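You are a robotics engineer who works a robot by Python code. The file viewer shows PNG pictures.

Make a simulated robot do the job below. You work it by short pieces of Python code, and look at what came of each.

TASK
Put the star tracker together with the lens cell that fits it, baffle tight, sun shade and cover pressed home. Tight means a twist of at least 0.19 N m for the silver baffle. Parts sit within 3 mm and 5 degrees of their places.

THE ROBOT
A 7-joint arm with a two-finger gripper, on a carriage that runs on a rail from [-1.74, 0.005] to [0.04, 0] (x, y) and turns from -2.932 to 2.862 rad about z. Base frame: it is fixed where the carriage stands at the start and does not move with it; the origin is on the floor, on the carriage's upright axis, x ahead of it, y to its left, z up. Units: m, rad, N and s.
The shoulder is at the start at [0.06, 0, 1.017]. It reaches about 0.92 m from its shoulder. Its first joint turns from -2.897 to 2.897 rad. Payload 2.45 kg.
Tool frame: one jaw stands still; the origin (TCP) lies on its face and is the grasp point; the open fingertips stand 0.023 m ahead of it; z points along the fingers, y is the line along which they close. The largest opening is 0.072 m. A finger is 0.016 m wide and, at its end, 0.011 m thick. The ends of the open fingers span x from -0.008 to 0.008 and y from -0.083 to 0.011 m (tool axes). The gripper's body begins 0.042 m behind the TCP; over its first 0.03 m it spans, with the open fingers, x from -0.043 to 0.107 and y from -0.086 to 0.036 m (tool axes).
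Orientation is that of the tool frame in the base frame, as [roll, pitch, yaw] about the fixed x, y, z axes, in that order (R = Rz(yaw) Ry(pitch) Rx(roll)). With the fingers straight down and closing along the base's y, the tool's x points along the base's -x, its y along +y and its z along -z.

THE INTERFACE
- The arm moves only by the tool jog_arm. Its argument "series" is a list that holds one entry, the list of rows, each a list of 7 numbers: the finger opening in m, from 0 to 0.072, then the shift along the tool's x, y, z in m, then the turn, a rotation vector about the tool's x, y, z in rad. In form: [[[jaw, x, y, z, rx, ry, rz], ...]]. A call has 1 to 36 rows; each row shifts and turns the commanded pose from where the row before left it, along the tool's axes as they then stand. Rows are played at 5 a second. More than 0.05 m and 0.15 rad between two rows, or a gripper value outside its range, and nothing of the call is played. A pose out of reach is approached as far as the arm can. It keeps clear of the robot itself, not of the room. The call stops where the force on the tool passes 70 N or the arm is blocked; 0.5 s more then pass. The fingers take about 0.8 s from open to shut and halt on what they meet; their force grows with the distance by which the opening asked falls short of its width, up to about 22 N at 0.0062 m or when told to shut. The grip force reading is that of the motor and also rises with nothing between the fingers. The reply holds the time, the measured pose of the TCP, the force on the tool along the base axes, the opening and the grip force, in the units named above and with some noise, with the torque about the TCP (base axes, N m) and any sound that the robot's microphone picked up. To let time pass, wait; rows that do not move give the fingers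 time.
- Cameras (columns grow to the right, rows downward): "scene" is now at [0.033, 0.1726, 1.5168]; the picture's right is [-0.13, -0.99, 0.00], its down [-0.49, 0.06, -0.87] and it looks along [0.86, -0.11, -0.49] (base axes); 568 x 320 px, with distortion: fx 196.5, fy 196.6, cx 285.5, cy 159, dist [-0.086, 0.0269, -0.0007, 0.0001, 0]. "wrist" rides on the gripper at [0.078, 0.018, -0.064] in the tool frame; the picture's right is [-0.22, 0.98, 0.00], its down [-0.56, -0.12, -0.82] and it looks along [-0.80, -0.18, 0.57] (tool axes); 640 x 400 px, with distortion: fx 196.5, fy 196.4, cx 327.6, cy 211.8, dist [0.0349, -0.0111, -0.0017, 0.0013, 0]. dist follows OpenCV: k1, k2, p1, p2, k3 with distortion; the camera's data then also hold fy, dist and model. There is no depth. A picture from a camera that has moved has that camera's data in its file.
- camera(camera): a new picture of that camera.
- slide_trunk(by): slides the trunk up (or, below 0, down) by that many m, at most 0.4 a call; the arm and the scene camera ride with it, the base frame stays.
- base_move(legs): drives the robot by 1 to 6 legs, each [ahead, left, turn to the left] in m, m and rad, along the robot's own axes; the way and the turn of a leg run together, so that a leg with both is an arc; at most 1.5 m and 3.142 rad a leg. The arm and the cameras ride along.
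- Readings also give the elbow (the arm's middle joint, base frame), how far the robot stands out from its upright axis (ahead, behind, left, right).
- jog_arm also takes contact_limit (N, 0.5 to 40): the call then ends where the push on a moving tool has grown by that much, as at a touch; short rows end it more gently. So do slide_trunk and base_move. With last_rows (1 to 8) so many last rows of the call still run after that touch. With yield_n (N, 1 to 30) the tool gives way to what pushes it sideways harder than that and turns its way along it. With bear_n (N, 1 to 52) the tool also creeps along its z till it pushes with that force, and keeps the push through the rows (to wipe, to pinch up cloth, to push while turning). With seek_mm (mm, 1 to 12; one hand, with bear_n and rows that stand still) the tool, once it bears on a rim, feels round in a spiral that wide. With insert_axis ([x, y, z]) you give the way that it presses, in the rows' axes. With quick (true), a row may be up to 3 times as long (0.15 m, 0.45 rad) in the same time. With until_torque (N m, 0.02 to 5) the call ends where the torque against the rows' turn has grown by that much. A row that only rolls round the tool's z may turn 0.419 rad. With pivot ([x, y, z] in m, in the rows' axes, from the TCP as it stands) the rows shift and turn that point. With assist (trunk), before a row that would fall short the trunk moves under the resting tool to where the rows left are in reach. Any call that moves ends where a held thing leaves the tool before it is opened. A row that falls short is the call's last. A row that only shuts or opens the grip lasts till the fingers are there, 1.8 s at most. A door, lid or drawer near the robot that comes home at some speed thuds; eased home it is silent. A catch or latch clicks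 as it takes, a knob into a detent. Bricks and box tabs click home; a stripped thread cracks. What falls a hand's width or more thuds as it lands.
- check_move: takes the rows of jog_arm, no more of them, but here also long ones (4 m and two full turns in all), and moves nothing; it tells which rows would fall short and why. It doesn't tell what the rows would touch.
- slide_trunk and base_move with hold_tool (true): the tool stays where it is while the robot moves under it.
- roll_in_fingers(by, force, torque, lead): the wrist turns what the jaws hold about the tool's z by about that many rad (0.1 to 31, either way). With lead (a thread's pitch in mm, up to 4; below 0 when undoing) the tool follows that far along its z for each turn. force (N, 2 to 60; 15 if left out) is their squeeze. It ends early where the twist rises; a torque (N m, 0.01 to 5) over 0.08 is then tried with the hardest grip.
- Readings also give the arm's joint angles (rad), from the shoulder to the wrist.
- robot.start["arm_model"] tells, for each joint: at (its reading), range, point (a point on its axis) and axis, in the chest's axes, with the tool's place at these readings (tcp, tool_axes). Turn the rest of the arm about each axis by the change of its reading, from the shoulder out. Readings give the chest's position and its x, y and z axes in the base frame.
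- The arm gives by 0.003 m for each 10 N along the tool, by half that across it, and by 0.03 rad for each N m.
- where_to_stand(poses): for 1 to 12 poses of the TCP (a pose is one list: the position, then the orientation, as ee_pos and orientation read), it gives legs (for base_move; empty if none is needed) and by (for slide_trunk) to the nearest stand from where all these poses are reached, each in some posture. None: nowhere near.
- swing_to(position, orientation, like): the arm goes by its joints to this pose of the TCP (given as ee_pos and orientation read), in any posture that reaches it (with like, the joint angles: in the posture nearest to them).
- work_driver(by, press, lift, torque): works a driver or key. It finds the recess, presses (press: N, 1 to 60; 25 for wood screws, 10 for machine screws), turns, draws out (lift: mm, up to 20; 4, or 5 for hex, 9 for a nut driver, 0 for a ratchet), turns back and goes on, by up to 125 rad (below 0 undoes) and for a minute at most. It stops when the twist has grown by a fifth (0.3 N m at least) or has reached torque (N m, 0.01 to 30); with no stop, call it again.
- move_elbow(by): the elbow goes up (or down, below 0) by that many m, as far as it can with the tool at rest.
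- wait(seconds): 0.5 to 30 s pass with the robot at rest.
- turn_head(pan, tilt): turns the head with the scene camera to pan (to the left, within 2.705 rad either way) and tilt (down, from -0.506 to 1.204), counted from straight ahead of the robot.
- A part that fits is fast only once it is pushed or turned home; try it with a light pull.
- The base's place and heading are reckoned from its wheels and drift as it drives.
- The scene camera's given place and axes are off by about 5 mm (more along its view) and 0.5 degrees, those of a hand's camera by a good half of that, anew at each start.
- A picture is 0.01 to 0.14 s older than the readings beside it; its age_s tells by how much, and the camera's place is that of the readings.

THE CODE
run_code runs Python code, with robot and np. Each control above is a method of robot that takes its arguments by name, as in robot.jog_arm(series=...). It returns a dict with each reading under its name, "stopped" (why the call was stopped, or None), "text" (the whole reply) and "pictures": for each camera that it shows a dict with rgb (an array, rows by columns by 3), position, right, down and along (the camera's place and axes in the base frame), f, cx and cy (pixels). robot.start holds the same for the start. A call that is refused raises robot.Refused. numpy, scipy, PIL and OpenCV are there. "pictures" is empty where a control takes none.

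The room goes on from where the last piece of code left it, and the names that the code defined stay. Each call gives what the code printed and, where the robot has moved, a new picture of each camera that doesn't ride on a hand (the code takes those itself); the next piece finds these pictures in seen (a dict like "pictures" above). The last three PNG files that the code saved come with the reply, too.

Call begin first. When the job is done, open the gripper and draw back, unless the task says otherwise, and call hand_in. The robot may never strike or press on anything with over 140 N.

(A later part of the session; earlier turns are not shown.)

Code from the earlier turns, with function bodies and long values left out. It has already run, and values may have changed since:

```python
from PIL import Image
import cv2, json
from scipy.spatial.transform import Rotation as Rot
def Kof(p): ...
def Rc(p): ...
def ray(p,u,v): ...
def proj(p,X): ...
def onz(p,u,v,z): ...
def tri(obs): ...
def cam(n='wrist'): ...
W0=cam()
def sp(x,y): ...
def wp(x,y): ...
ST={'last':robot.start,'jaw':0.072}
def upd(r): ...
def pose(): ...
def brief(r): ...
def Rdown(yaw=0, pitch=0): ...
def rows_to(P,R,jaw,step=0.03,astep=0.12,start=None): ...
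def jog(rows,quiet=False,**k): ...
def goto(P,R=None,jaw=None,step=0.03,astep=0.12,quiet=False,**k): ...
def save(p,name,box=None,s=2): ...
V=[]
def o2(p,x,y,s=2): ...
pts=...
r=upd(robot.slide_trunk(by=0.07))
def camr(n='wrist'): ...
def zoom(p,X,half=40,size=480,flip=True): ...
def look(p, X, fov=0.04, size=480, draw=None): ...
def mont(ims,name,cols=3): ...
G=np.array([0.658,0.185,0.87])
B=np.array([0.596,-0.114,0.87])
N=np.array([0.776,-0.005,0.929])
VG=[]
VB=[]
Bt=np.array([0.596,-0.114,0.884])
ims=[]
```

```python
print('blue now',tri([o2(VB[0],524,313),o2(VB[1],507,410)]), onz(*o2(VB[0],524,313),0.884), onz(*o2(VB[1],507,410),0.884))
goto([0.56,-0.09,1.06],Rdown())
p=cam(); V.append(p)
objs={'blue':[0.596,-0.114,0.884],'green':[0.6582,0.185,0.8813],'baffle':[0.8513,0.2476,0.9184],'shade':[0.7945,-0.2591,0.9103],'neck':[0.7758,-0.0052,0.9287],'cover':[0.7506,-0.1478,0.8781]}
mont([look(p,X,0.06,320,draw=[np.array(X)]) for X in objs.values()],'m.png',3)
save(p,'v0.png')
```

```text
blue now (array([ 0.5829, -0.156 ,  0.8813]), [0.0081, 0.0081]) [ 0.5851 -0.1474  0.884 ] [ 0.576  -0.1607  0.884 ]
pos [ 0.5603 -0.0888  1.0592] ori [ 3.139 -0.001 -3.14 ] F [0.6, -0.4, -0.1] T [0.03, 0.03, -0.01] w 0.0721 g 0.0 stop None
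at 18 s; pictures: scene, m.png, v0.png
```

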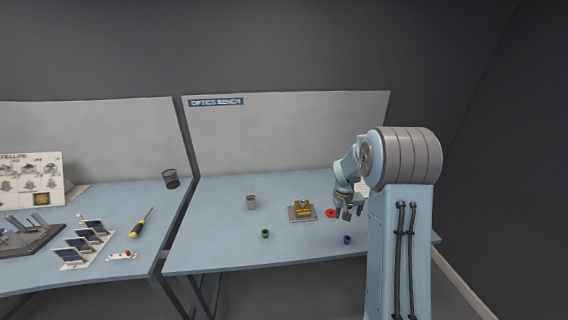

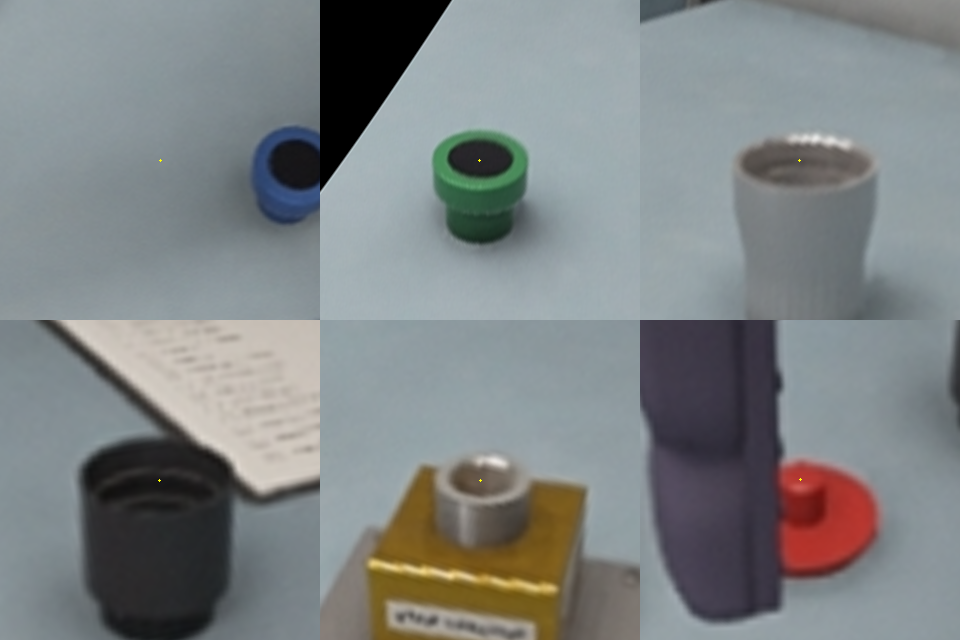

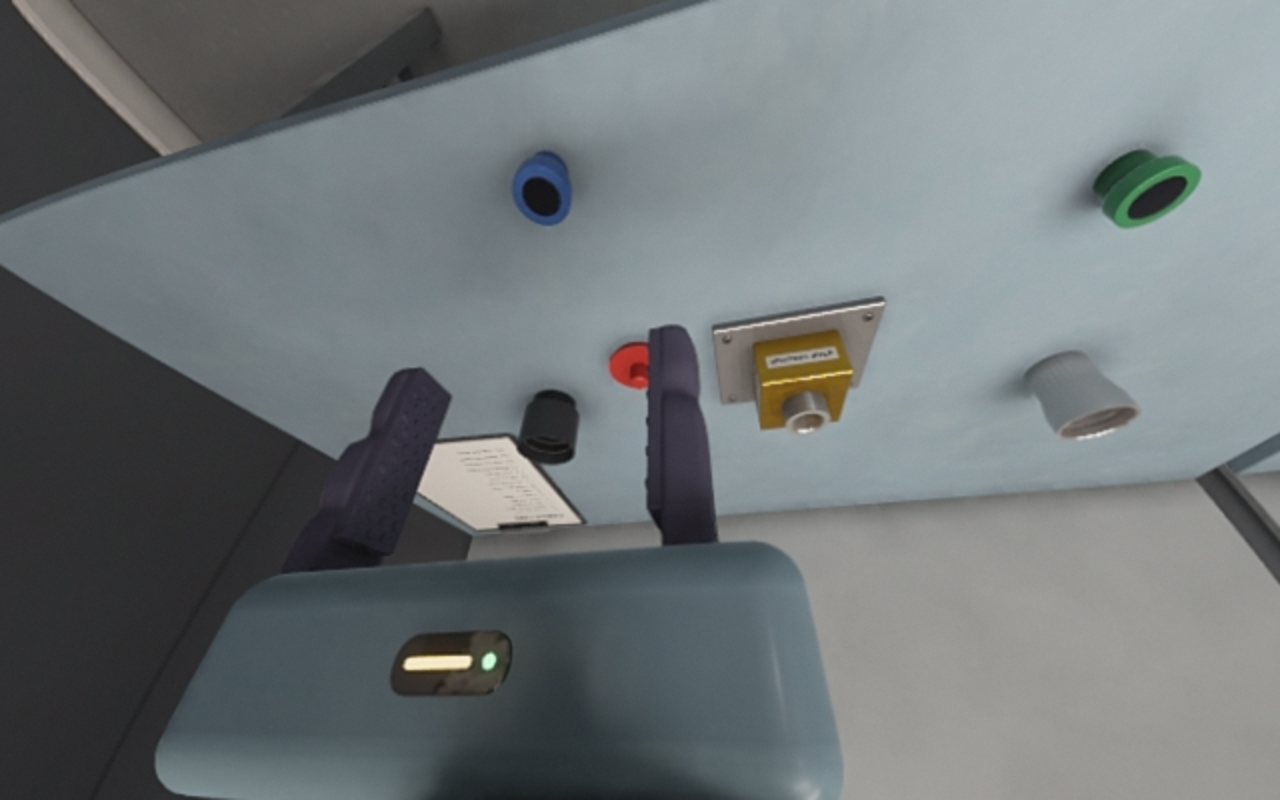

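```python
def lens_center(p,X,z,rad=14):
    u,v=proj(p,X)[0]
    g=p['rgb'].astype(float).max(2)
    m=(g<60).astype(np.uint8); n,lab,st,ce=cv2.connectedComponentsWithStats(m)
    k=1+np.argmin(np.linalg.norm(ce[1:]-[u,v],axis=1)+1000*(st[1:,4]<30))
    return onz(p,*ce[k],z)
print(lens_center(V[-1],[0.576,-0.161,0.884],0.884))
for i in range(3):
    upd(robot.wait(seconds=2)); p=cam(); print(lens_center(p,[0.576,-0.161,0.884],0.884))
```

```text
[ 0.5767 -0.1617  0.884 ]
[ 0.5765 -0.1621  0.884 ]
[ 0.5765 -0.162   0.884 ]
[ 0.5765 -0.162   0.884 ]
at 24 s; pictures: scene
```

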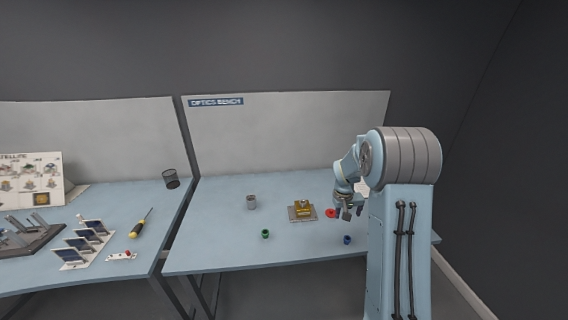

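```python
VN=[]
goto([0.70,0.0,1.03],Rdown(),quiet=True)
for yaw,off in [(0,(-0.02,-0.03,0.06)),(0,(0.025,-0.025,0.055)),(0.9,(-0.01,-0.03,0.055)),(1.7,(0.0,-0.02,0.055)),(-0.9,(-0.01,-0.03,0.055)),(-1.7,(0.0,-0.03,0.055))]:
    R=Rdown(yaw); P=N-R.apply(off)
    if yaw==-0.9: goto([0.755,0,1.0],Rdown(0.3),quiet=True)
    r=goto(P,R); upd(robot.wait(seconds=0.5)); VN.append(camr()); print(P,r['joint angles'])
mont([look(p,N,0.035,400,draw=[N]) for p in VN],'m.png',3)
save(VN[1],'v0.png')
```

```text
pos [0.7552 0.0225 0.9893] ori [3.14  0.008 3.136] F [-0.3, 0.1, 0.1] T [0.0, -0.04, 0.02] w 0.0721 g 0.1 stop None
[0.756 0.025 0.989] [-0.054, 0.956, -0.04, 1.098, -0.316, 1.274, -0.337]
pos [0.8001 0.022  0.9848] ori [ 3.138 -0.003  3.137] F [0.2, -0.4, 0.7] T [0.02, 0.01, 0.0] w 0.0721 g 0.0 stop None
[0.801 0.02  0.984] [-0.049, 1.133, -0.058, 0.728, -0.389, 1.525, -0.433]
pos [0.7469 0.0061 0.9836] ori [-3.139 -0.002 -2.239] F [0.3, 0.3, -0.7] T [-0.02, -0.02, 0.02] w 0.0721 g 0.0 stop None
[0.7463 0.0058 0.984 ] [0.063, 0.946, 0.147, 1.148, -0.483, 1.239, -1.154]
pos [ 0.7568 -0.0088  0.9846] ori [ 3.14   0.    -1.435] F [0.1, 0.0, 0.3] T [0.02, 0.0, 0.0] w 0.0721 g 0.1 stop None
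[ 0.7562 -0.0076  0.984 ] [0.152, 0.988, 0.305, 1.086, -0.651, 1.309, -1.922]
pos [0.7925 0.022  0.9805] ori [-3.137 -0.003  2.245] F [0.0, 0.4, -0.6] T [0.0, 0.0, 0.0] w 0.0721 g 0.0 stop None
[0.7933 0.0215 0.984 ] [-0.122, 1.114, -0.262, 0.808, -0.182, 1.482, 0.393]
pos [ 0.8067 -0.0079  0.985 ] ori [-3.135  0.003  1.438] F [-0.6, -0.7, 0.3] T [0.04, 0.01, -0.05] w 0.0721 g 0.0 stop None
[ 0.8057 -0.0089  0.984 ] [-0.11, 1.189, -0.429, 0.663, -0.077, 1.611, 1.07]
at 41 s; pictures: scene, m.png, v0.png
```

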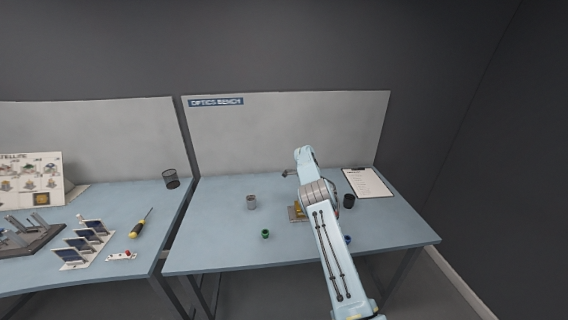

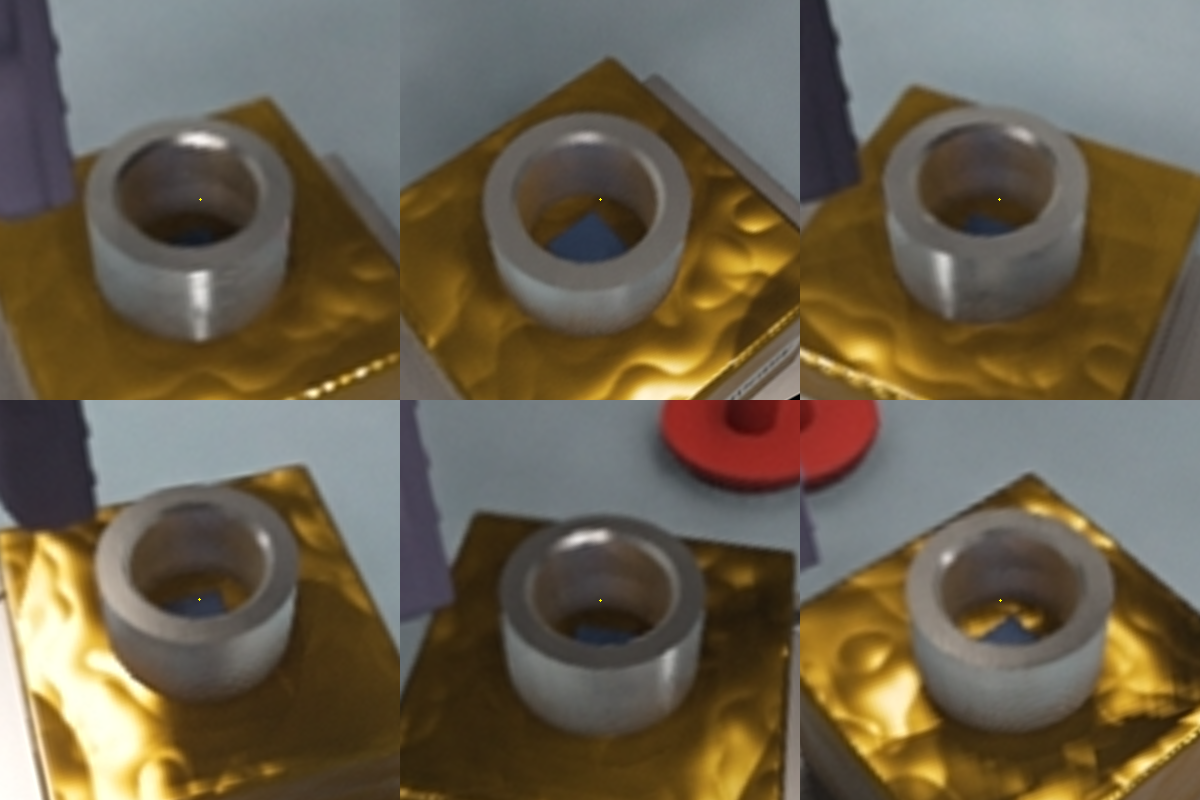

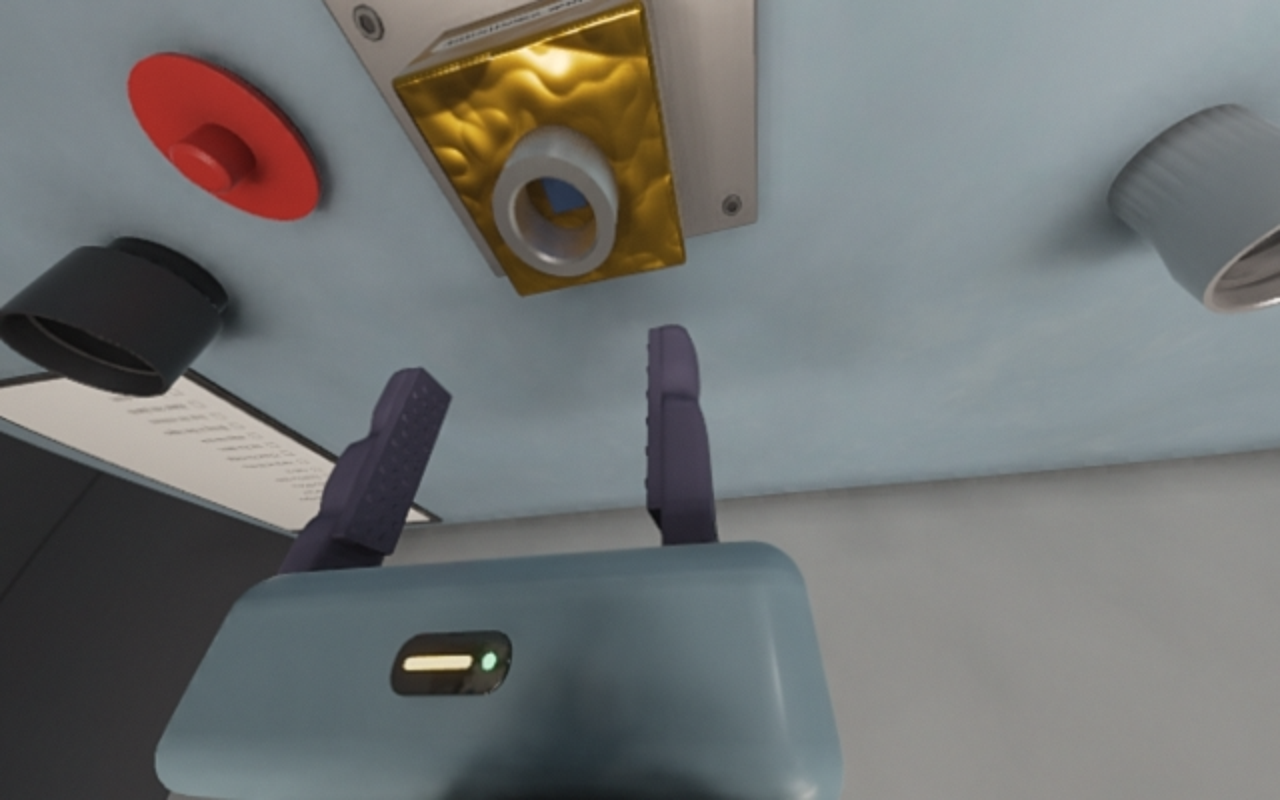

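```python
from scipy.optimize import least_squares
def ortho(p,X,half,size=120):
    a=(np.arange(size)-size/2+.5)/(size/2)*half
    Gd=np.array(X,float)+a[None,:,None]*np.array([0,-1,0])+a[:,None,None]*np.array([-1,0,0])
    uv=proj(p,Gd.reshape(-1,3)).reshape(size,size,2).astype(np.float32)
    return cv2.remap(p['rgb'],uv[...,0],uv[...,1],cv2.INTER_CUBIC),Gd
SC=np.array([[0.7322,0.0525,0.862],[0.7317,-0.0632,0.862],[0.818,0.0514,0.862],[0.8172,-0.0641,0.862]])
ALL=V+VG+VB+VN
ims=[]
for j in range(4):
    for i,p in enumerate(ALL):
        im,_=ortho(p,SC[j],0.012,100); im=im.copy(); cv2.putText(im,f'{i},{j}',(2,12),0,0.4,(255,255,0)); ims.append(im)
mont(ims,'m.png',len(ALL))
print(len(ALL))
```

```text
14
at 41 s; pictures: m.png
```

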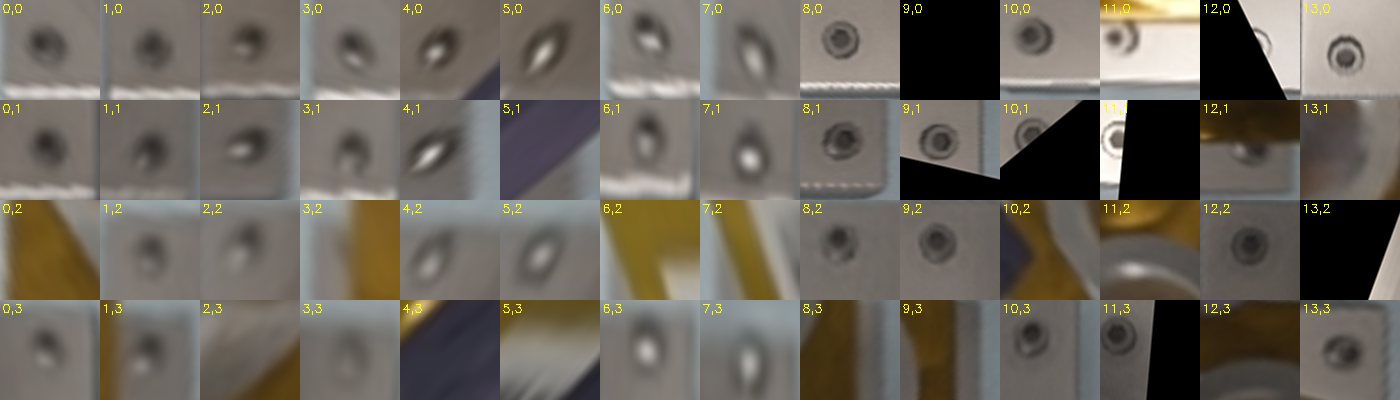

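```python
picks={(0,0):(46,46),(1,0):(152,48),(2,0):(249,43),(3,0):(353,50),(4,0):(439,48),(5,0):(546,50),(6,0):(650,35),(8,0):(841,40),(10,0):(1034,37),(11,0):(1121,38),(13,0):(1346,55),
(0,1):(48,148),(1,1):(151,150),(2,1):(247,146),(3,1):(351,152),(6,1):(648,142),(8,1):(842,141),(9,1):(938,142),(10,1):(1032,136),(11,1):(1118,139),
(1,2):(150,256),(2,2):(245,252),(8,2):(840,245),(9,2):(937,243),(12,2):(1250,245),(0,3):(46,350),(1,3):(147,354),(10,3):(1031,337),(11,3):(1118,337),(13,3):(1343,353)}
OBS=[]
for (i,j),(x,y) in picks.items():
    x-=100*i;y-=100*j
    X=SC[j]+((x-50)/50*0.012)*np.array([0,-1,0])+((y-50)/50*0.012)*np.array([-1,0,0])
    OBS.append((i,j,proj(ALL[i],X)[0],1.0))
# neck top centre picked in the aimed views
def unlook(p,X,fov,size,x,y):
    o=np.array(p['position']);X=np.array(X,float);d=X-o;d/=np.linalg.norm(d)
    rt=np.cross(d,[0,0,1]);rt/=np.linalg.norm(rt);dn=np.cross(d,rt)
    return proj(p,X+(x-size/2)/(size/2)*fov*rt+(y-size/2)/(size/2)*fov*dn)[0]
for k,(x,y) in enumerate([(189,188),(187,195),(186,174),(197,160),(202,186),(210,178)]):
    OBS.append((8+k,4,unlook(VN[k],N,0.035,400,x,y),1.0))
def lens_uv(p,X):
    u,v=proj(p,X)[0]
    g=p['rgb'].astype(float).max(2)
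    m=(g<62).astype(np.uint8); n,lab,st,ce=cv2.connectedComponentsWithStats(m)
    k=1+np.argmin(np.linalg.norm(ce[1:]-[u,v],axis=1)+1000*(st[1:,4]<30))
    ys,xs=np.nonzero(lab==k); Q=np.array([onz(p,x,y,X[2]) for x,y in zip(xs,ys)])
    return proj(p,(Q.max(0)+Q.min(0))/2)[0]
for i in [1,2,3]: OBS.append((i,5,lens_uv(ALL[i],objs['green']),1.0))
OBS.append((4,5,unlook(VG[0],G,0.035,480,232,184),1.0))
def corr(p,c):
    q=dict(p); R=Rc(p)
    q['position']=np.array(p['position'])+R.T@c[:3]
    R2=Rot.from_rotvec(c[3:6]).as_matrix()@R
    q['right'],q['down'],q['along']=R2; return q
def res(x):
    c=x[:6];P=x[6:].reshape(-1,3)
    Q=[corr(p,c) for p in ALL]
    r=[(proj(Q[i],P[j])[0]-uv)*w for i,j,uv,w in OBS]
    return np.concatenate(r+[c[:3]/0.003*0.5,c[3:]/0.005*0.5])
x0=np.concatenate([np.zeros(6),SC.ravel(),N,objs['green']])
s=least_squares(res,x0,x_scale=0.001,loss='soft_l1'); CAL=s.x[:6]
print(CAL); print(s.x[6:].reshape(-1,3)); print(np.sqrt(np.mean(s.fun**2)), np.sqrt(np.mean(res(np.r_[np.zeros(6),s.x[6:]])**2)))
print(np.sqrt(np.diag(np.linalg.inv(s.jac.T@s.jac)))*0.5)
print(s.fun[:-6].reshape(-1,2).T)
```

```text
[ 0.0001 -0.002  -0.004   0.0074 -0.0069 -0.0009]
[[ 0.7321  0.056   0.8631]
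 [ 0.7318 -0.0591  0.8628]
 [ 0.8178  0.0559  0.8629]
 [ 0.8182 -0.0595  0.8632]
 [ 0.7752 -0.0021  0.9327]
 [ 0.6555  0.1879  0.8843]]
0.7859364275600621 2.601286571924651
[0.0003 0.0028 0.002  0.0019 0.0012 0.0013 0.0003 0.0003 0.0034 0.0003 0.0003 0.0035 0.0007 0.0004 0.0036 0.0004 0.0003 0.0035 0.0002 0.0002 0.0034 0.0005
 0.0004 0.0035]
[[-1.336   0.6001 -0.0085 -0.0474 -0.2928  1.1035  0.0471 -0.816   0.0429  0.8159 -1.9848  0.0949  1.0589  0.1096  0.6369  0.4419  0.2568 -0.4282  1.0742
   1.7009  0.5263  0.2571 -0.3166 -0.895  -0.5117 -0.1972  0.691   0.1501  0.295  -0.9702 -0.3195 -0.549   0.2238  0.9054 -0.0341 -0.6802  0.5047  0.2138
  -0.4882 -0.1754]
 [ 0.598   0.1456 -0.678   0.283   0.4137  0.1654 -1.2943  0.5309  0.2109 -0.8694 -0.2013  0.3727  0.1365 -0.4605  0.2405 -0.6893  0.0444  1.1152  0.3101
  -1.6734  0.35   -0.1301  0.4927  0.7842 -2.4188  0.5465  0.5915  1.1533 -1.0177 -0.4665  0.8713  2.4592  0.1957 -0.8342 -0.4974 -1.4487  0.1166 -1.5119
   0.277   0.3079]]
at 41 s; pictures: none, as the robot has not moved
```

```python
p=VN[1]; Rt=Rot.from_euler('xyz',p['ori'])
tips=np.array([[0.008,0,0.023],[-0.008,0,0.023],[0.008,-0.072,0.023],[-0.008,-0.072,0.023],[0.008,0,0],[0.008,-0.072,0]])
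Wp=p['ee']+Rt.apply(tips)
box=(170,150,380,260);s_=6
im=np.array(Image.fromarray(p['rgb']).crop(box).resize((210*s_,110*s_),Image.BICUBIC))
im=np.clip(im*1.5,0,255).astype(np.uint8)
for q,col in [(p,(255,0,0)),(corr(p,CAL),(0,255,0))]:
    for u,v in proj(q,Wp): cv2.circle(im,(int((u-box[0]+.5)*s_),int((v-box[1]+.5)*s_)),3,col,-1)
Image.fromarray(im).save('f.png')
def ring(c,r,z,n=36):
    t=np.arange(n)*2*np.pi/n; return np.c_[c[0]+r*np.cos(t),c[1]+r*np.sin(t),np.full(n,z)]
Nc=np.array([0.7752,-0.0021,0.9327]);Gc=np.array([0.6555,0.1879,0.8843])
ims=[look(corr(VN[1],CAL),Nc,0.025,600,draw=[ring(Nc,0.018,Nc[2]),ring(Nc,0.0125,Nc[2])]),
look(corr(VG[0],CAL),Gc-[0,0,0.01],0.025,600,draw=[ring(Gc,0.0175,Gc[2]),ring(Gc,0.0125,0.856)])]
for p in VB:
    q=corr(p,CAL); Bc=onz(q,*lens_uv(q,[0.58,-0.15,0.8843]),0.8843) if p is VB[0] else onz(q,507/2-.5,410/2-.5,0.8843); print(Bc)
    ims.append(look(q,Bc-[0,0,0.01],0.025,600,draw=[ring(Bc,0.016,Bc[2]),ring(Bc,0.011,0.856)]))
mont(ims,'m.png',2)
```

```text
[ 0.5834 -0.1461  0.8843]
[ 0.5743 -0.1597  0.8843]
at 41 s; pictures: f.png, m.png
```

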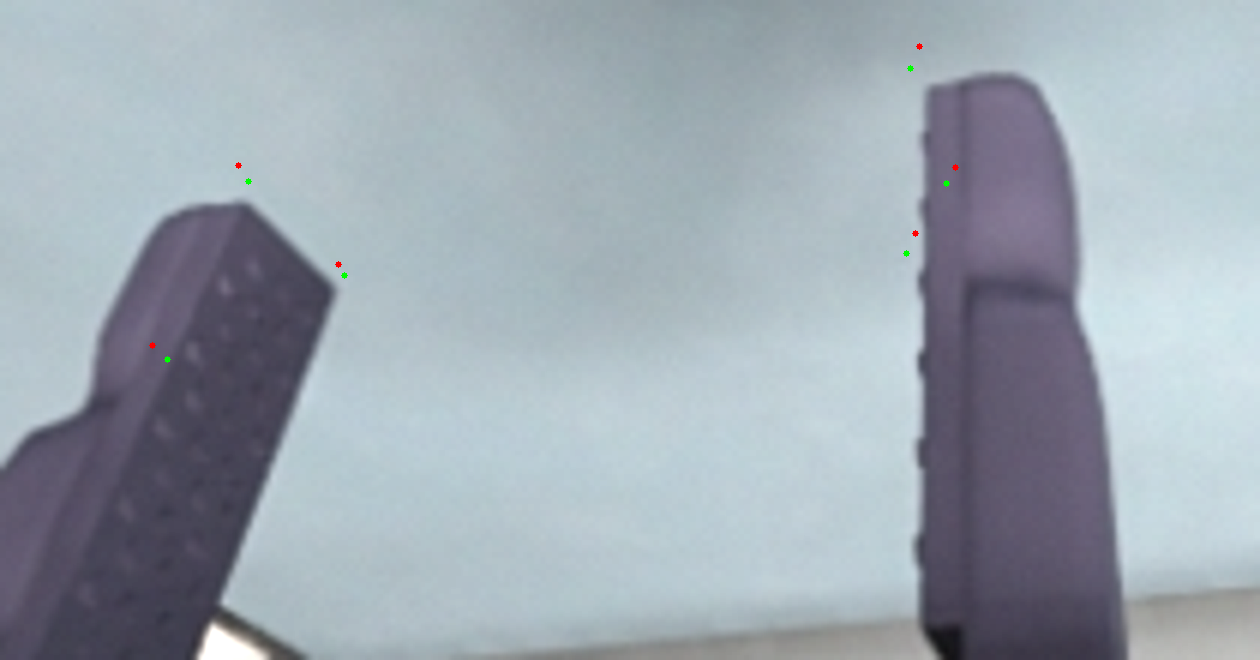

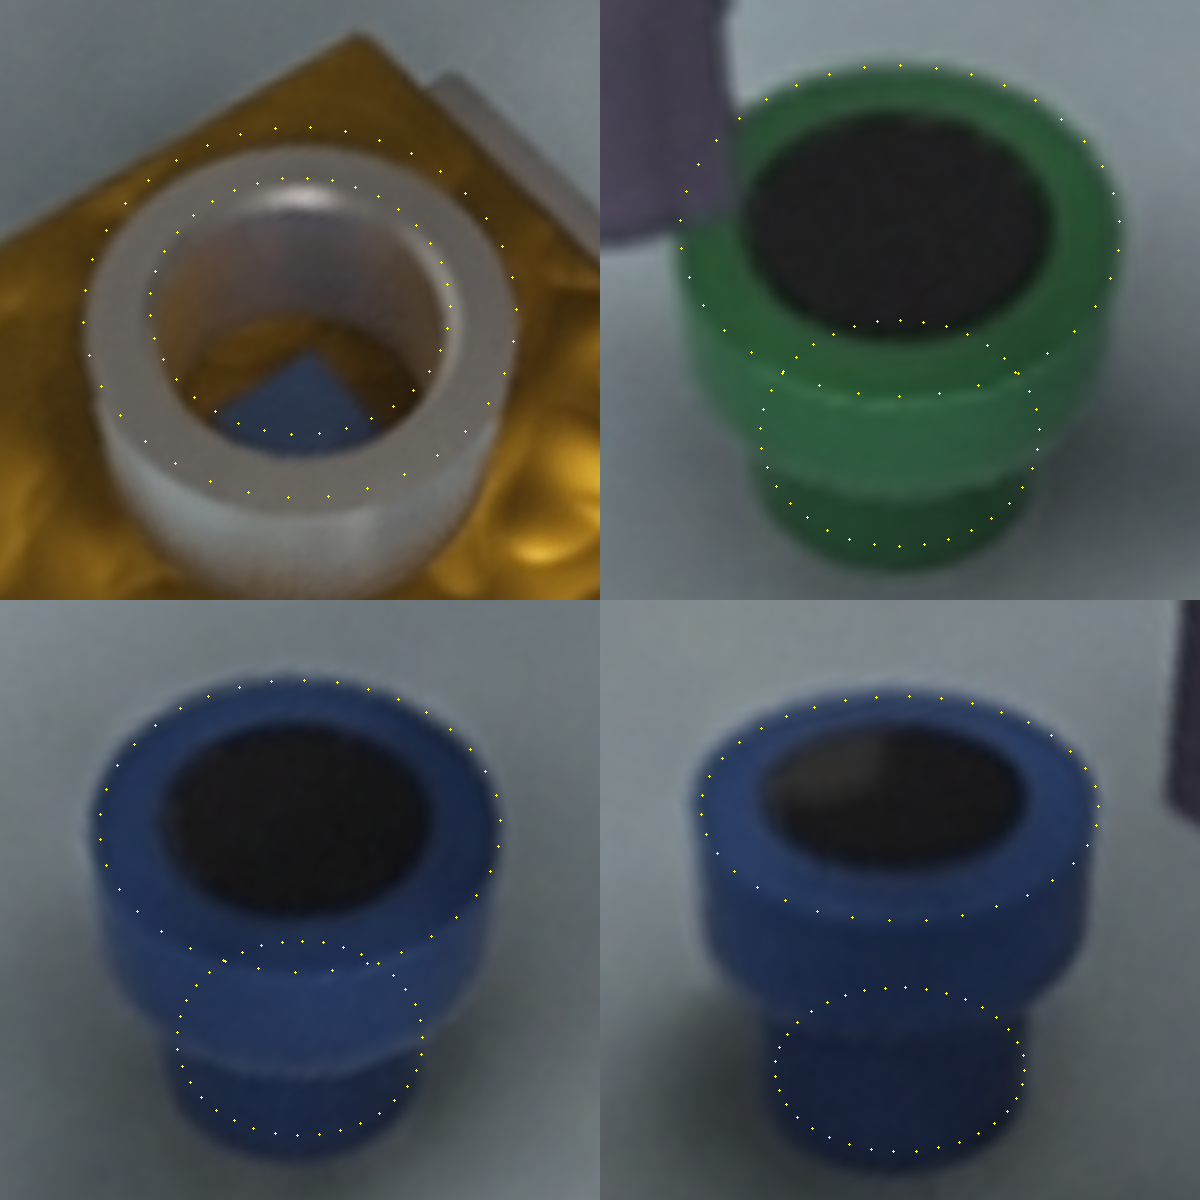

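```python
from scipy.ndimage import map_coordinates,gaussian_filter1d
def edges(p,c,r,z,ang=(0,360),w=0.002,n=40,minstep=6):
    # angles: 0 = toward the camera. returns pixel positions of the strongest colour edge near the ring
    o=np.array(p['position']); a0=np.arctan2(o[1]-c[1],o[0]-c[0]); out=[]
    img=p['rgb'].astype(float)
    for t in a0+np.radians(np.linspace(ang[0],ang[1],n,endpoint=False)):
        rr=r+np.linspace(-w,w,41)
        uv=proj(p,np.c_[c[0]+rr*np.cos(t),c[1]+rr*np.sin(t),np.full(41,z)])
        pr=np.array([map_coordinates(img[...,k],[uv[:,1],uv[:,0]],order=1) for k in range(3)])
        g=np.linalg.norm(gaussian_filter1d(pr,2.5,axis=1,order=1,mode='nearest'),axis=0)
        k=np.argmax(g)
        if 3<k<37 and g[k]*12>minstep: out.append(uv[k])
    return np.array(out)
def fitring(p,uv,z,c0,r0):
    Q=np.array([onz(p,u,v,z) for u,v in uv])
    s=least_squares(lambda x:np.hypot(Q[:,0]-x[0],Q[:,1]-x[1])-x[2],[c0[0],c0[1],r0],loss='cauchy',f_scale=0.0002,x_scale=0.001)
    return s.x,np.median(np.abs(s.fun))
for z in [0.9327,0.930]:
  print(z)
  for p in VN:
    q=corr(p,CAL); c=Nc[:2].copy(); r=0.018
    for w in [0.003,0.0015,0.001]:
        x,e=fitring(q,edges(q,c,r,z,w=w,n=60),z,c,r); c=x[:2]; r=x[2]
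    print(x,round(e,5))
p=corr(VN[1],CAL)
im,Gd=ortho(p,[0.7745,-0.0015,0.9327],0.025,1000)
im=im.copy()
for k in range(0,1000,100): cv2.line(im,(k,0),(k,15),(255,255,0));cv2.line(im,(0,k),(15,k),(255,255,0))
Image.fromarray(im).save('m.png')
```

```text
0.9327
[ 0.7743 -0.0016  0.0179] 0.00013
[ 0.7737 -0.0011  0.0178] 8e-05
[ 0.7746 -0.0026  0.0179] 0.0001
[ 0.7762 -0.0011  0.018 ] 0.00012
[ 0.7754 -0.0027  0.0179] 0.00015
[ 0.776  -0.0025  0.018 ] 0.00019
0.93
[ 0.7765 -0.0026  0.0183] 0.00014
[ 0.775  -0.002   0.0182] 9e-05
[ 0.7768 -0.0016  0.0184] 0.00012
[ 0.7735 -0.0045  0.0192] 0.00033
[ 0.7749 -0.0008  0.018 ] 0.00032
[ 0.7746 -0.0042  0.0184] 0.00019
at 41 s; pictures: m.png
```

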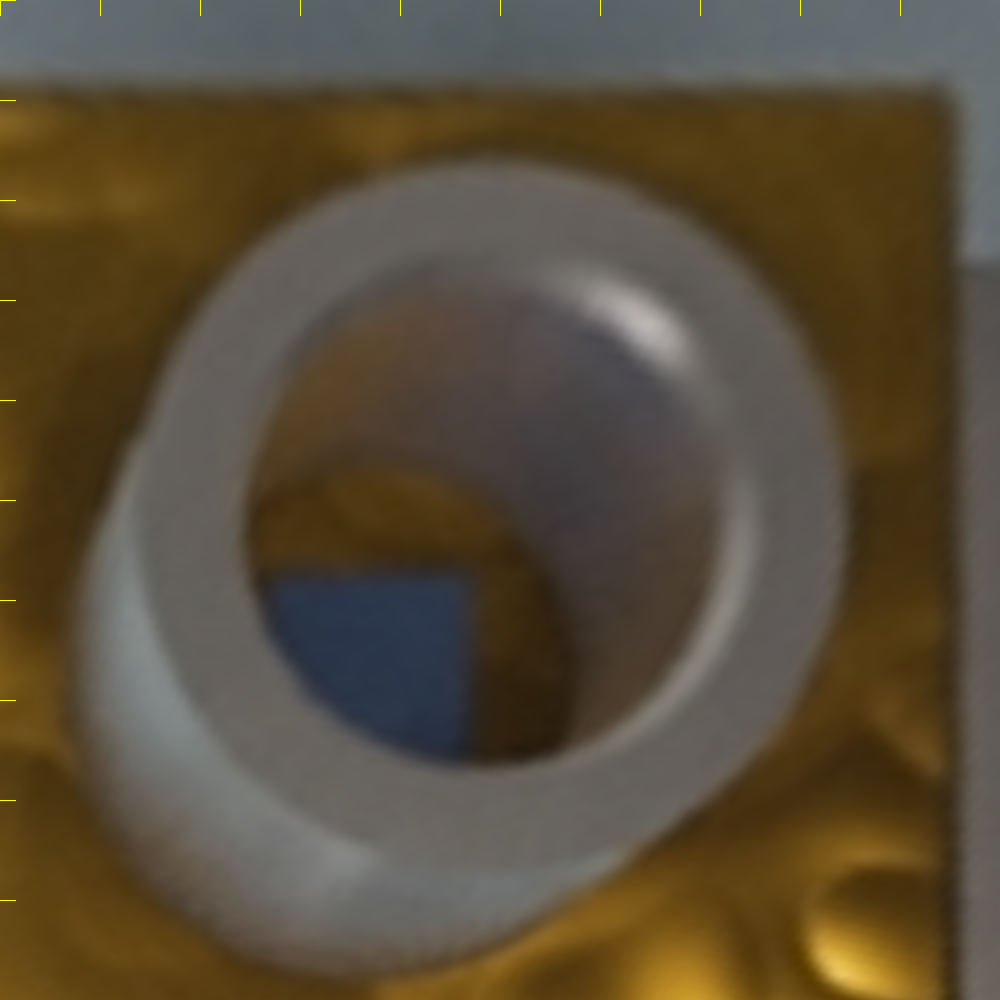

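```python
goto([0.76,0.0,1.02],Rdown(-0.8),quiet=True)
goto([0.62,0.04,1.0],Rdown(),quiet=True)
goto([0.62,0.05,0.895],Rdown())
r=jog([[0.072,0,0,0.002,0,0,0]]*14,contact_limit=2.0); print(r['text'])
r=upd(robot.wait(seconds=0.5)); brief(r)
goto([0.62,0.05,0.97],Rdown())
goto([0.575,-0.13,0.97],Rdown(),quiet=True)
goto([0.575,-0.135,0.935],Rdown()); upd(robot.wait(seconds=1)); p=corr(camr(),CAL)
Bc=np.array([0.5745,-0.160,0.8843])
mont([look(p,Bc,0.04,600,draw=[ring(Bc,0.0165,Bc[2])])],'m.png',1)
```

```text
pos [0.6211 0.051  0.8938] ori [3.141 0.004 3.134] F [-0.1, 0.0, 1.9] T [-0.01, -0.03, 0.02] w 0.0721 g 0.0 stop None
pos [0.6218 0.0494 0.8735] ori [3.141 0.004 3.134] F [0.1, -0.5, 0.5] T [-0.04, 0.0, 0.01] w 0.0721 g 0.1 stop stopped in row 13: the force on the tool changed by as much as was asked; the commanded pose now lies on the row's line, as far along as the tool got
clock: 48.8
ee_pos: [0.6218, 0.0494, 0.8735]
orientation: [3.141, 0.004, 3.134]
contact_force: [0.1, -0.5, 0.5]
torque: [-0.04, 0.0, 0.01]
gripper_width: 0.0721
grasp_force: 0.1
joint angles: [-0.105, 0.867, -0.014, 1.761, -0.133, 0.59, -0.063]
elbow: [0.4293, 0.0334, 1.3183]
joints allow a turn about the tool's z of: [5.061, -3.665]
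trunk travel left (down, up): [-0.569, 0.021]
robot x, y, heading: [0.0344, 0.0009, -0.002]
stands out: [0.639, 1.987, 0.225, 0.219]
chest position: [0.0364, 0.0003, 1.0865]
chest axes: [[1.0, 0.0, 0.0], [0.0, 1.0, 0.0], [0.0, 0.0, 1.0]]
head pan, tilt: [-0.127, 0.515]
stopped in row 13: the force on the tool changed by as much as was asked; the commanded pose now lies on the row's line, as far along as the tool got
pos [0.6218 0.0494 0.8735] ori [3.141 0.004 3.134] F [0.5, 0.4, 0.7] T [-0.01, -0.01, 0.04] w 0.0721 g 0.1 stop None
pos [0.6207 0.0502 0.9691] ori [-3.139  0.002 -3.141] F [-0.1, -0.4, -0.4] T [0.02, -0.02, -0.03] w 0.0721 g 0.0 stop None
pos [ 0.5748 -0.1346  0.9361] ori [-3.141  0.002 -3.141] F [-0.7, -0.4, -1.1] T [-0.01, 0.0, -0.02] w 0.0721 g 0.0 stop None
at 54 s; pictures: scene, m.png
```

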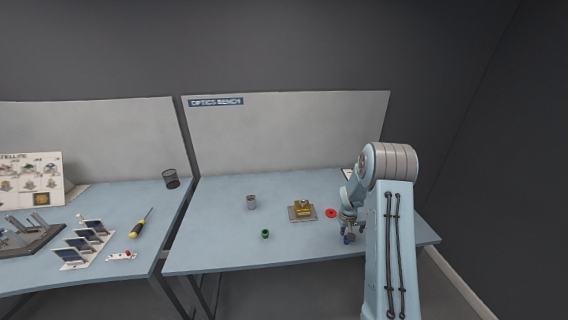

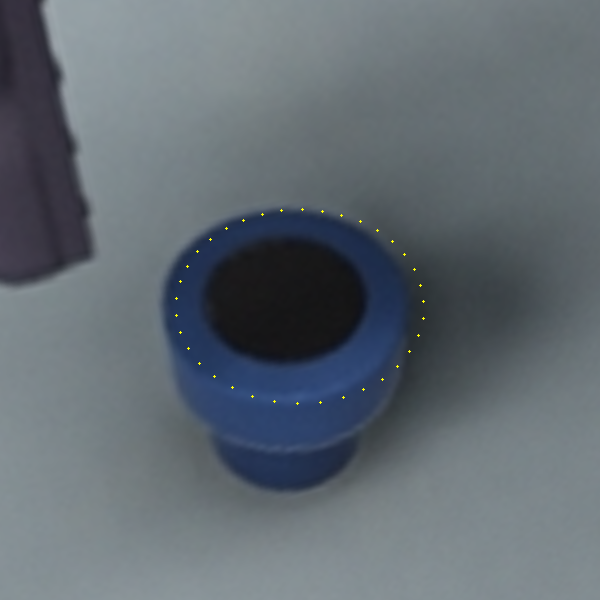

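```python
def ringfit(q,c,r,z,ws=(0.003,0.0015,0.001),ang=(0,360)):
    c=np.array(c[:2],float)
    for w in ws:
        x,e=fitring(q,edges(q,c,r,z,w=w,n=60,ang=ang),z,c,r); c=x[:2]; r=x[2]
    return x,round(e,5)
def shot(t=0.5):
    upd(robot.wait(seconds=t)); return corr(camr(),CAL)
print(ringfit(p,Bc,0.0105,0.8843),ringfit(p,[0.575,-0.158],0.0165,0.8843))
x,_=ringfit(p,Bc,0.0105,0.8843); Bc[:2]=x[:2]
def fine(P,R,jaw=None,tol=0.0005,n=3):
    for i in range(n):
        r=goto(P,R,jaw,step=0.01,quiet=True); r=upd(robot.wait(seconds=0.5))
        if np.linalg.norm(np.array(r['ee_pos'])-P)<tol: break
    brief(r); return r
fine(np.array([Bc[0],Bc[1]+0.0165+0.003,0.912]),Rdown(),0.05)
p=shot(); x,e=ringfit(p,Bc,0.0105,0.8843); print(x,e)
mont([look(p,Bc,0.04,600,draw=[ring(x,0.0165,Bc[2]),ring(x,0.0165,Bc[2]-0.012),ring(x,0.0115,0.853)])],'m.png',1)
```

```text
(array([ 0.5758, -0.1584,  0.0109]), np.float64(8e-05)) (array([ 0.5756, -0.1583,  0.0164]), np.float64(0.00012))
pos [ 0.5743 -0.1397  0.9138] ori [ 3.141 -0.008 -3.14 ] F [0.3, 1.2, -0.4] T [0.01, 0.0, 0.0] w 0.0499 g 0.1 stop None
[ 0.5769 -0.1602  0.0108] 0.00015
at 58 s; pictures: scene, m.png
```

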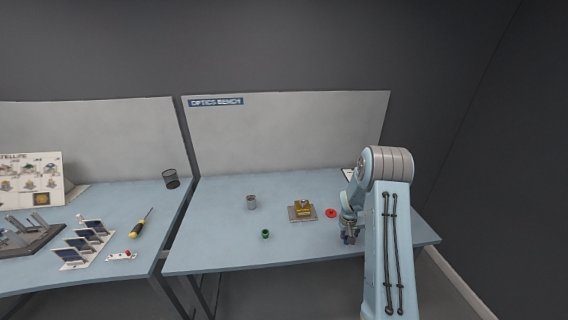

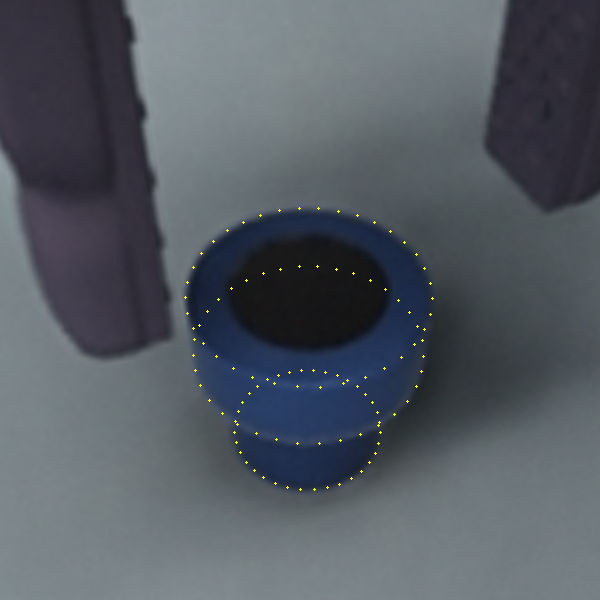

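```python
Ts=[];Rs=[]
raw=[camr() for _ in range(3)]
for q in VN+raw:
    Rt=Rot.from_euler('xyz',q['ori']); Ts.append(Rt.inv().apply(q['position']-q['ee'])); Rs.append(Rt.inv()*Rot.from_matrix(Rc(q).T))
print(np.array(Ts)); Rm=Rot.concatenate(Rs).mean(); print([np.round((Rm.inv()*r).as_rotvec(),4) for r in Rs])
Tm=np.mean(Ts,0)
def shot(t=0.5):
    if t: upd(robot.wait(seconds=t))
    q=cam(); Rt=Rot.from_matrix(Rc(q).T)*Rm.inv(); ee=np.array(q['position'])-Rt.apply(Tm)
    q=corr(q,CAL); q['ee']=ee;q['Rt']=Rt; return q
def intool(q,X): return q['Rt'].inv().apply(np.array(X)-q['ee'])
q=shot(0); x,e=ringfit(q,Bc,0.0105,0.8843); print(x,intool(q,[x[0],x[1],0.8843]))
r=jog([[0.05,0,0,0.006,0,0,0]]*3,contact_limit=3)
q=shot(); x,e=ringfit(q,Bc,0.0105,0.8843); print(x,intool(q,[x[0],x[1],0.8843]),q['ee'],q['Rt'].as_euler('xyz'))
mont([look(q,Bc,0.04,600,draw=[ring(x,0.0165,Bc[2]),ring(x,0.0165,Bc[2]-0.012),ring(x,0.0115,0.853)])],'m.png',1)
```

```text
[[ 0.0782  0.0191 -0.0656]
 [ 0.0783  0.0184 -0.0646]
 [ 0.0781  0.0162 -0.0648]
 [ 0.077   0.0159 -0.0656]
 [ 0.0772  0.0184 -0.0651]
 [ 0.078   0.0183 -0.0651]
 [ 0.0762  0.0179 -0.0653]
 [ 0.0762  0.0179 -0.0653]
 [ 0.0762  0.0179 -0.0653]]
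[array([ 0.0011,  0.0014, -0.0009]), array([-0.0016,  0.0008,  0.0007]), array([0.0004, 0.001 , 0.0002]), array([-0.0007, -0.0005,  0.0021]), array([-0.0019, -0.0012, -0.0019]), array([0.0007, 0.002 , 0.0001]), array([ 0.0006, -0.0012, -0.0001]), array([ 0.0006, -0.0012, -0.0001]), array([ 0.0006, -0.0012, -0.0001])]
[ 0.5768 -0.1602  0.0108] [-0.0019 -0.0206  0.0295]
pos [ 0.5773 -0.1389  0.8962] ori [ 3.141 -0.008 -3.139] F [0.1, 0.1, 0.3] T [0.02, 0.05, 0.04] w 0.0499 g 0.0 stop None
[ 0.5761 -0.16    0.0108] [-0.0004 -0.021   0.0111] [ 0.5757 -0.139   0.8954] [-3.1407 -0.0067 -3.1406]
at 60 s; pictures: scene, m.png
```

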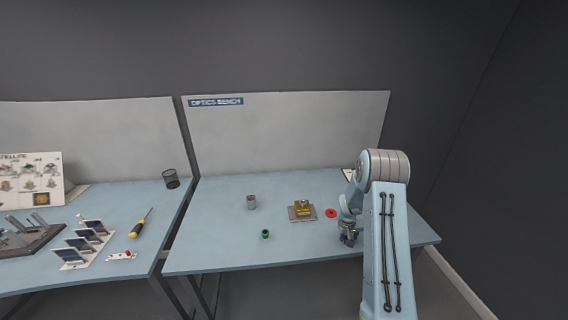

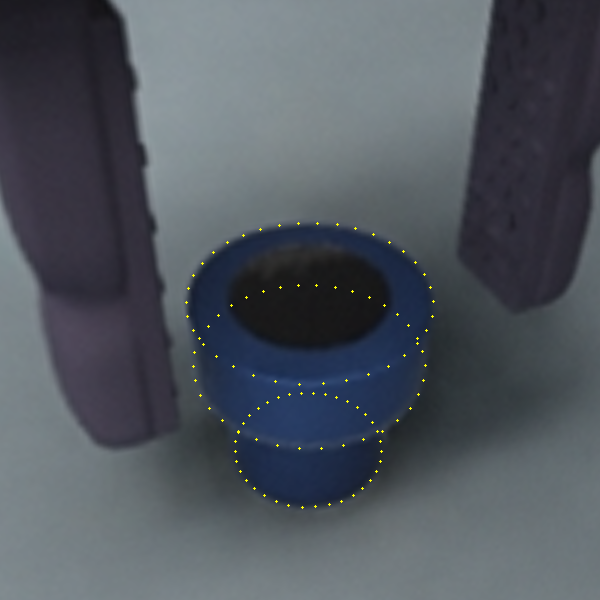

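```python
for i in range(8):
    q=shot(0.5); r=ST['last']; x,e=ringfit(q,Bc,0.0105,0.8843)
    print(np.array(r['ee_pos']),np.array(r['orientation']),q['ee'],q['Rt'].as_euler('xyz'),x[:2],intool(q,[x[0],x[1],0.8843]))
print(robot.camera(camera='wrist').keys())
```

```text
[ 0.5775 -0.1391  0.8962] [ 3.141 -0.008 -3.139] [ 0.5757 -0.139   0.8955] [-3.1406 -0.0066 -3.1405] [ 0.5762 -0.16  ] [-0.0005 -0.021   0.0112]
[ 0.5775 -0.1391  0.8962] [ 3.141 -0.008 -3.139] [ 0.5757 -0.139   0.8955] [-3.1406 -0.0066 -3.1405] [ 0.5761 -0.16  ] [-0.0004 -0.021   0.0112]
[ 0.5775 -0.1391  0.8962] [ 3.141 -0.008 -3.139] [ 0.5757 -0.139   0.8955] [-3.1406 -0.0066 -3.1405] [ 0.5763 -0.16  ] [-0.0006 -0.021   0.0112]
[ 0.5775 -0.1391  0.8962] [ 3.141 -0.008 -3.139] [ 0.5757 -0.139   0.8955] [-3.1407 -0.0066 -3.1406] [ 0.5761 -0.16  ] [-0.0004 -0.0211  0.0112]
[ 0.5775 -0.1391  0.8962] [ 3.141 -0.008 -3.139] [ 0.5757 -0.139   0.8955] [-3.1407 -0.0066 -3.1406] [ 0.5763 -0.16  ] [-0.0006 -0.021   0.0112]
[ 0.5775 -0.1391  0.8962] [ 3.141 -0.008 -3.139] [ 0.5757 -0.139   0.8955] [-3.1407 -0.0067 -3.1406] [ 0.5763 -0.16  ] [-0.0006 -0.021   0.0112]
[ 0.5775 -0.1391  0.8962] [ 3.141 -0.008 -3.139] [ 0.5757 -0.139   0.8955] [-3.1407 -0.0066 -3.1406] [ 0.5762 -0.1599] [-0.0005 -0.021   0.0112]
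[ 0.5775 -0.1391  0.8962] [ 3.141 -0.008 -3.139] [ 0.5757 -0.139   0.8955] [-3.1407 -0.0066 -3.1406] [ 0.5762 -0.16  ] [-0.0006 -0.021   0.0112]
dict_keys(['stopped', 'text', 'taken', 'pictures'])
at 64 s; pictures: scene
```

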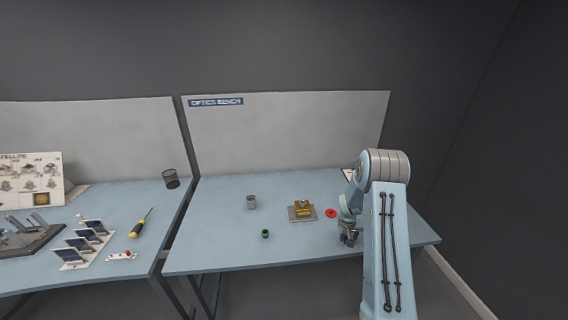

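```python
def from_ee(p,ee,ori,a=1.0):
    q=dict(p); Rt=Rot.from_euler('xyz',ori); pos=ee+Rt.apply(Tm); R=(Rt*Rm)
    R0=Rot.from_matrix(Rc(p).T); R=R0*Rot.from_rotvec(a*(R0.inv()*R).as_rotvec())
    q['position']=p['position']+a*(pos-p['position']); q['right'],q['down'],q['along']=R.as_matrix().T; return q
# better neck-centre observations from ring fits
OB2=[o for o in OBS if o[1]!=4]
for k,p in enumerate(VN):
    q=corr(p,CAL); x,e=ringfit(q,Nc,0.018,0.9327); OB2.append((8+k,4,proj(q,[x[0],x[1],0.9327])[0],2.0))
ees=[([0.6182,-0.1512,1.1005],[-3.141,0,-3.14]),([0.6215,0.0214,1.1],[-3.139,0,-3.14]),([0.6217,0.188,1.0982],[-3.141,0.001,3.14]),([0.5603,-0.0888,1.0592],[3.139,-0.001,-3.14]),
([0.6278,0.2084,0.9512],[3.141,0.001,3.142]),([0.6003,0.2092,0.92],[3.141,0.001,3.142]),([0.568,-0.0897,0.9492],[-3.135,0.005,-3.139]),([0.5384,-0.0871,0.9205],[3.137,-0.001,-3.14])]+[(p['ee'],p['ori']) for p in VN]
for a in [0,0.5,1.0]:
    A2=[from_ee(p,np.array(e),o,a) for p,(e,o) in zip(ALL,ees)]
    def res(x):
        c=x[:6];P=x[6:].reshape(-1,3)
        Q=[corr(p,c) for p in A2]
        return np.concatenate([(proj(Q[i],P[j])[0]-uv)*w for i,j,uv,w in OB2]+[c[:3]/0.003*0.5,c[3:]/0.005*0.5])
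    s=least_squares(res,x0,x_scale=0.001,loss='soft_l1')
    print(a,s.x[:6],s.x[6:].reshape(-1,3)[4],s.x[6:18].reshape(-1,3).mean(0),np.sqrt(np.mean(s.fun**2)))
    if a==1: CAL1=s.x[:6]
```

```text
0 [-0.     -0.002  -0.004   0.0076 -0.0073 -0.0009] [ 0.7753 -0.0023  0.9322] [ 0.775  -0.0017  0.8631] 1.0648970748104507
0.5 [-0.     -0.0034 -0.0032  0.0072 -0.0063  0.0003] [ 0.7747 -0.0023  0.931 ] [ 0.7749 -0.0021  0.8615] 0.6406100378343602
1.0 [-0.     -0.0031 -0.0035  0.0066 -0.0053  0.0009] [ 0.7744 -0.0024  0.9317] [ 0.7748 -0.0024  0.8621] 0.5989084452541295
at 64 s; pictures: none, as the robot has not moved
```

```python
CAL=np.array([0,-0.0032,-0.0034,0.0069,-0.0057,0.0006])
Nc=np.array([0.7746,-0.0024,0.9315])
def shot(t=0.5):
    if t: upd(robot.wait(seconds=t))
    p=cam(); ee,Rt=pose()
    q=corr(from_ee(p,ee,ST['last']['orientation'],0.85),CAL); q['ee']=ee;q['Rt']=Rt; return q
q=shot(); x,e=ringfit(q,Bc,0.0105,0.8838); t=intool(q,[x[0],x[1],0.8838]); print(x,t)
r=jog([[0.05,t[0],t[1]+0.0175,0.0005,0,-0.0,0]]+[[0.05,0,0,0,0,0,0]]*2)
q=shot(); x,e=ringfit(q,Bc,0.0105,0.8838); t=intool(q,[x[0],x[1],0.8838]); print(x,t)
mont([look(q,Bc,0.04,600,draw=[ring(x,0.0165,0.8838),ring(x,0.0165,0.8838-0.012),ring(x,0.0115,0.8525)])],'m.png',1)
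```

```text
[ 0.5769 -0.1602  0.0107] [ 0.0005 -0.0211  0.0124]
pos [ 0.5748 -0.1426  0.8946] ori [ 3.141 -0.008 -3.139] F [-0.8, 0.4, 0.3] T [0.02, -0.03, 0.0] w 0.0499 g 0.2 stop None
[ 0.5744 -0.1602  0.0106] [ 0.0003 -0.0175  0.0108]
at 66 s; pictures: scene, m.png
```

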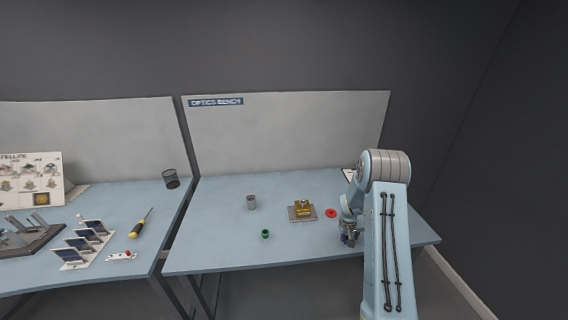

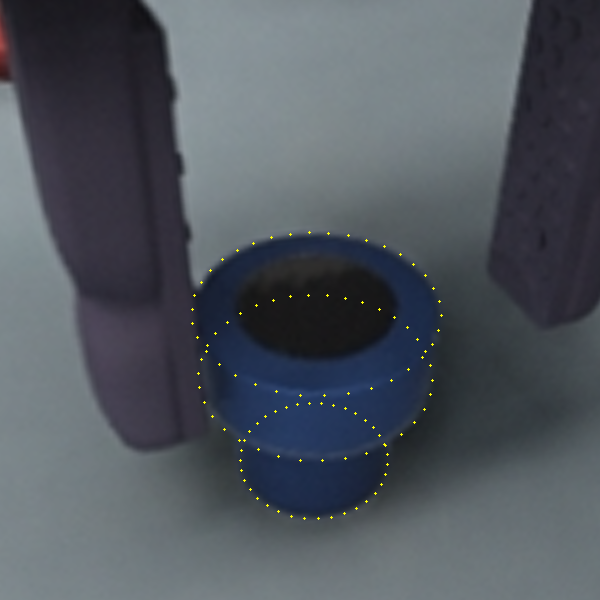

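```python
Z=lambda j:[j,0,0,0,0,0,0]
jog([Z(0.042),Z(0.037),Z(0.034),Z(0.030),Z(0.026)],quiet=True); r=jog([Z(0.0)])
r=jog([[0,0,0,-0.005,0,0,0]]*2+[[0,0,0,-0.02,0,0,0]]*2)
def toolcam(p):
    q=dict(p); q['position']=Tm.copy(); q['right'],q['down'],q['along']=Rm.as_matrix().T
    q=corr(q,CAL)
    # express in a frame with z up: (x,y,z)_tool -> (-x,y,-z)
    F=np.array([-1,1,-1.])
    for k in ['position','right','down','along']: q[k]=q[k]*F
    return q
q=toolcam(shot()); 
for z in [-0.011,-0.012,-0.013]:
    print(z,ringfit(q,[0,-0.0165],0.0105,z),ringfit(q,[0,-0.0165],0.0165,z))
x,_=ringfit(q,[0,-0.0165],0.0105,-0.012)
mont([look(q,[0,-0.0165,-0.025],0.035,700,draw=[ring(x,0.0165,-0.012),ring(x,0.0165,-0.024),ring(x,0.0115,-0.0433)])],'m.png',1)
```

```text
pos [ 0.5748 -0.1428  0.8947] ori [ 3.141 -0.008 -3.139] F [-0.1, -0.3, 0.1] T [0.01, 0.01, 0.01] w 0.0312 g 20.8 stop None
pos [ 0.5758 -0.143   0.9443] ori [ 3.141 -0.008 -3.14 ] F [-0.2, 0.3, -0.9] T [0.02, 0.0, 0.0] w 0.0312 g 21.3 stop None
-0.011 (array([-0.0002, -0.0157,  0.0107]), np.float64(0.00015)) (array([-0.0004, -0.0155,  0.0164]), np.float64(0.00017))
-0.012 (array([ 0.0009, -0.0162,  0.0109]), np.float64(0.00015)) (array([ 0.0007, -0.016 ,  0.0166]), np.float64(0.00015))
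-0.013 (array([ 0.002 , -0.0167,  0.011 ]), np.float64(0.00015)) (array([ 0.0017, -0.0164,  0.0169]), np.float64(0.00015))
at 70 s; pictures: scene, m.png
```

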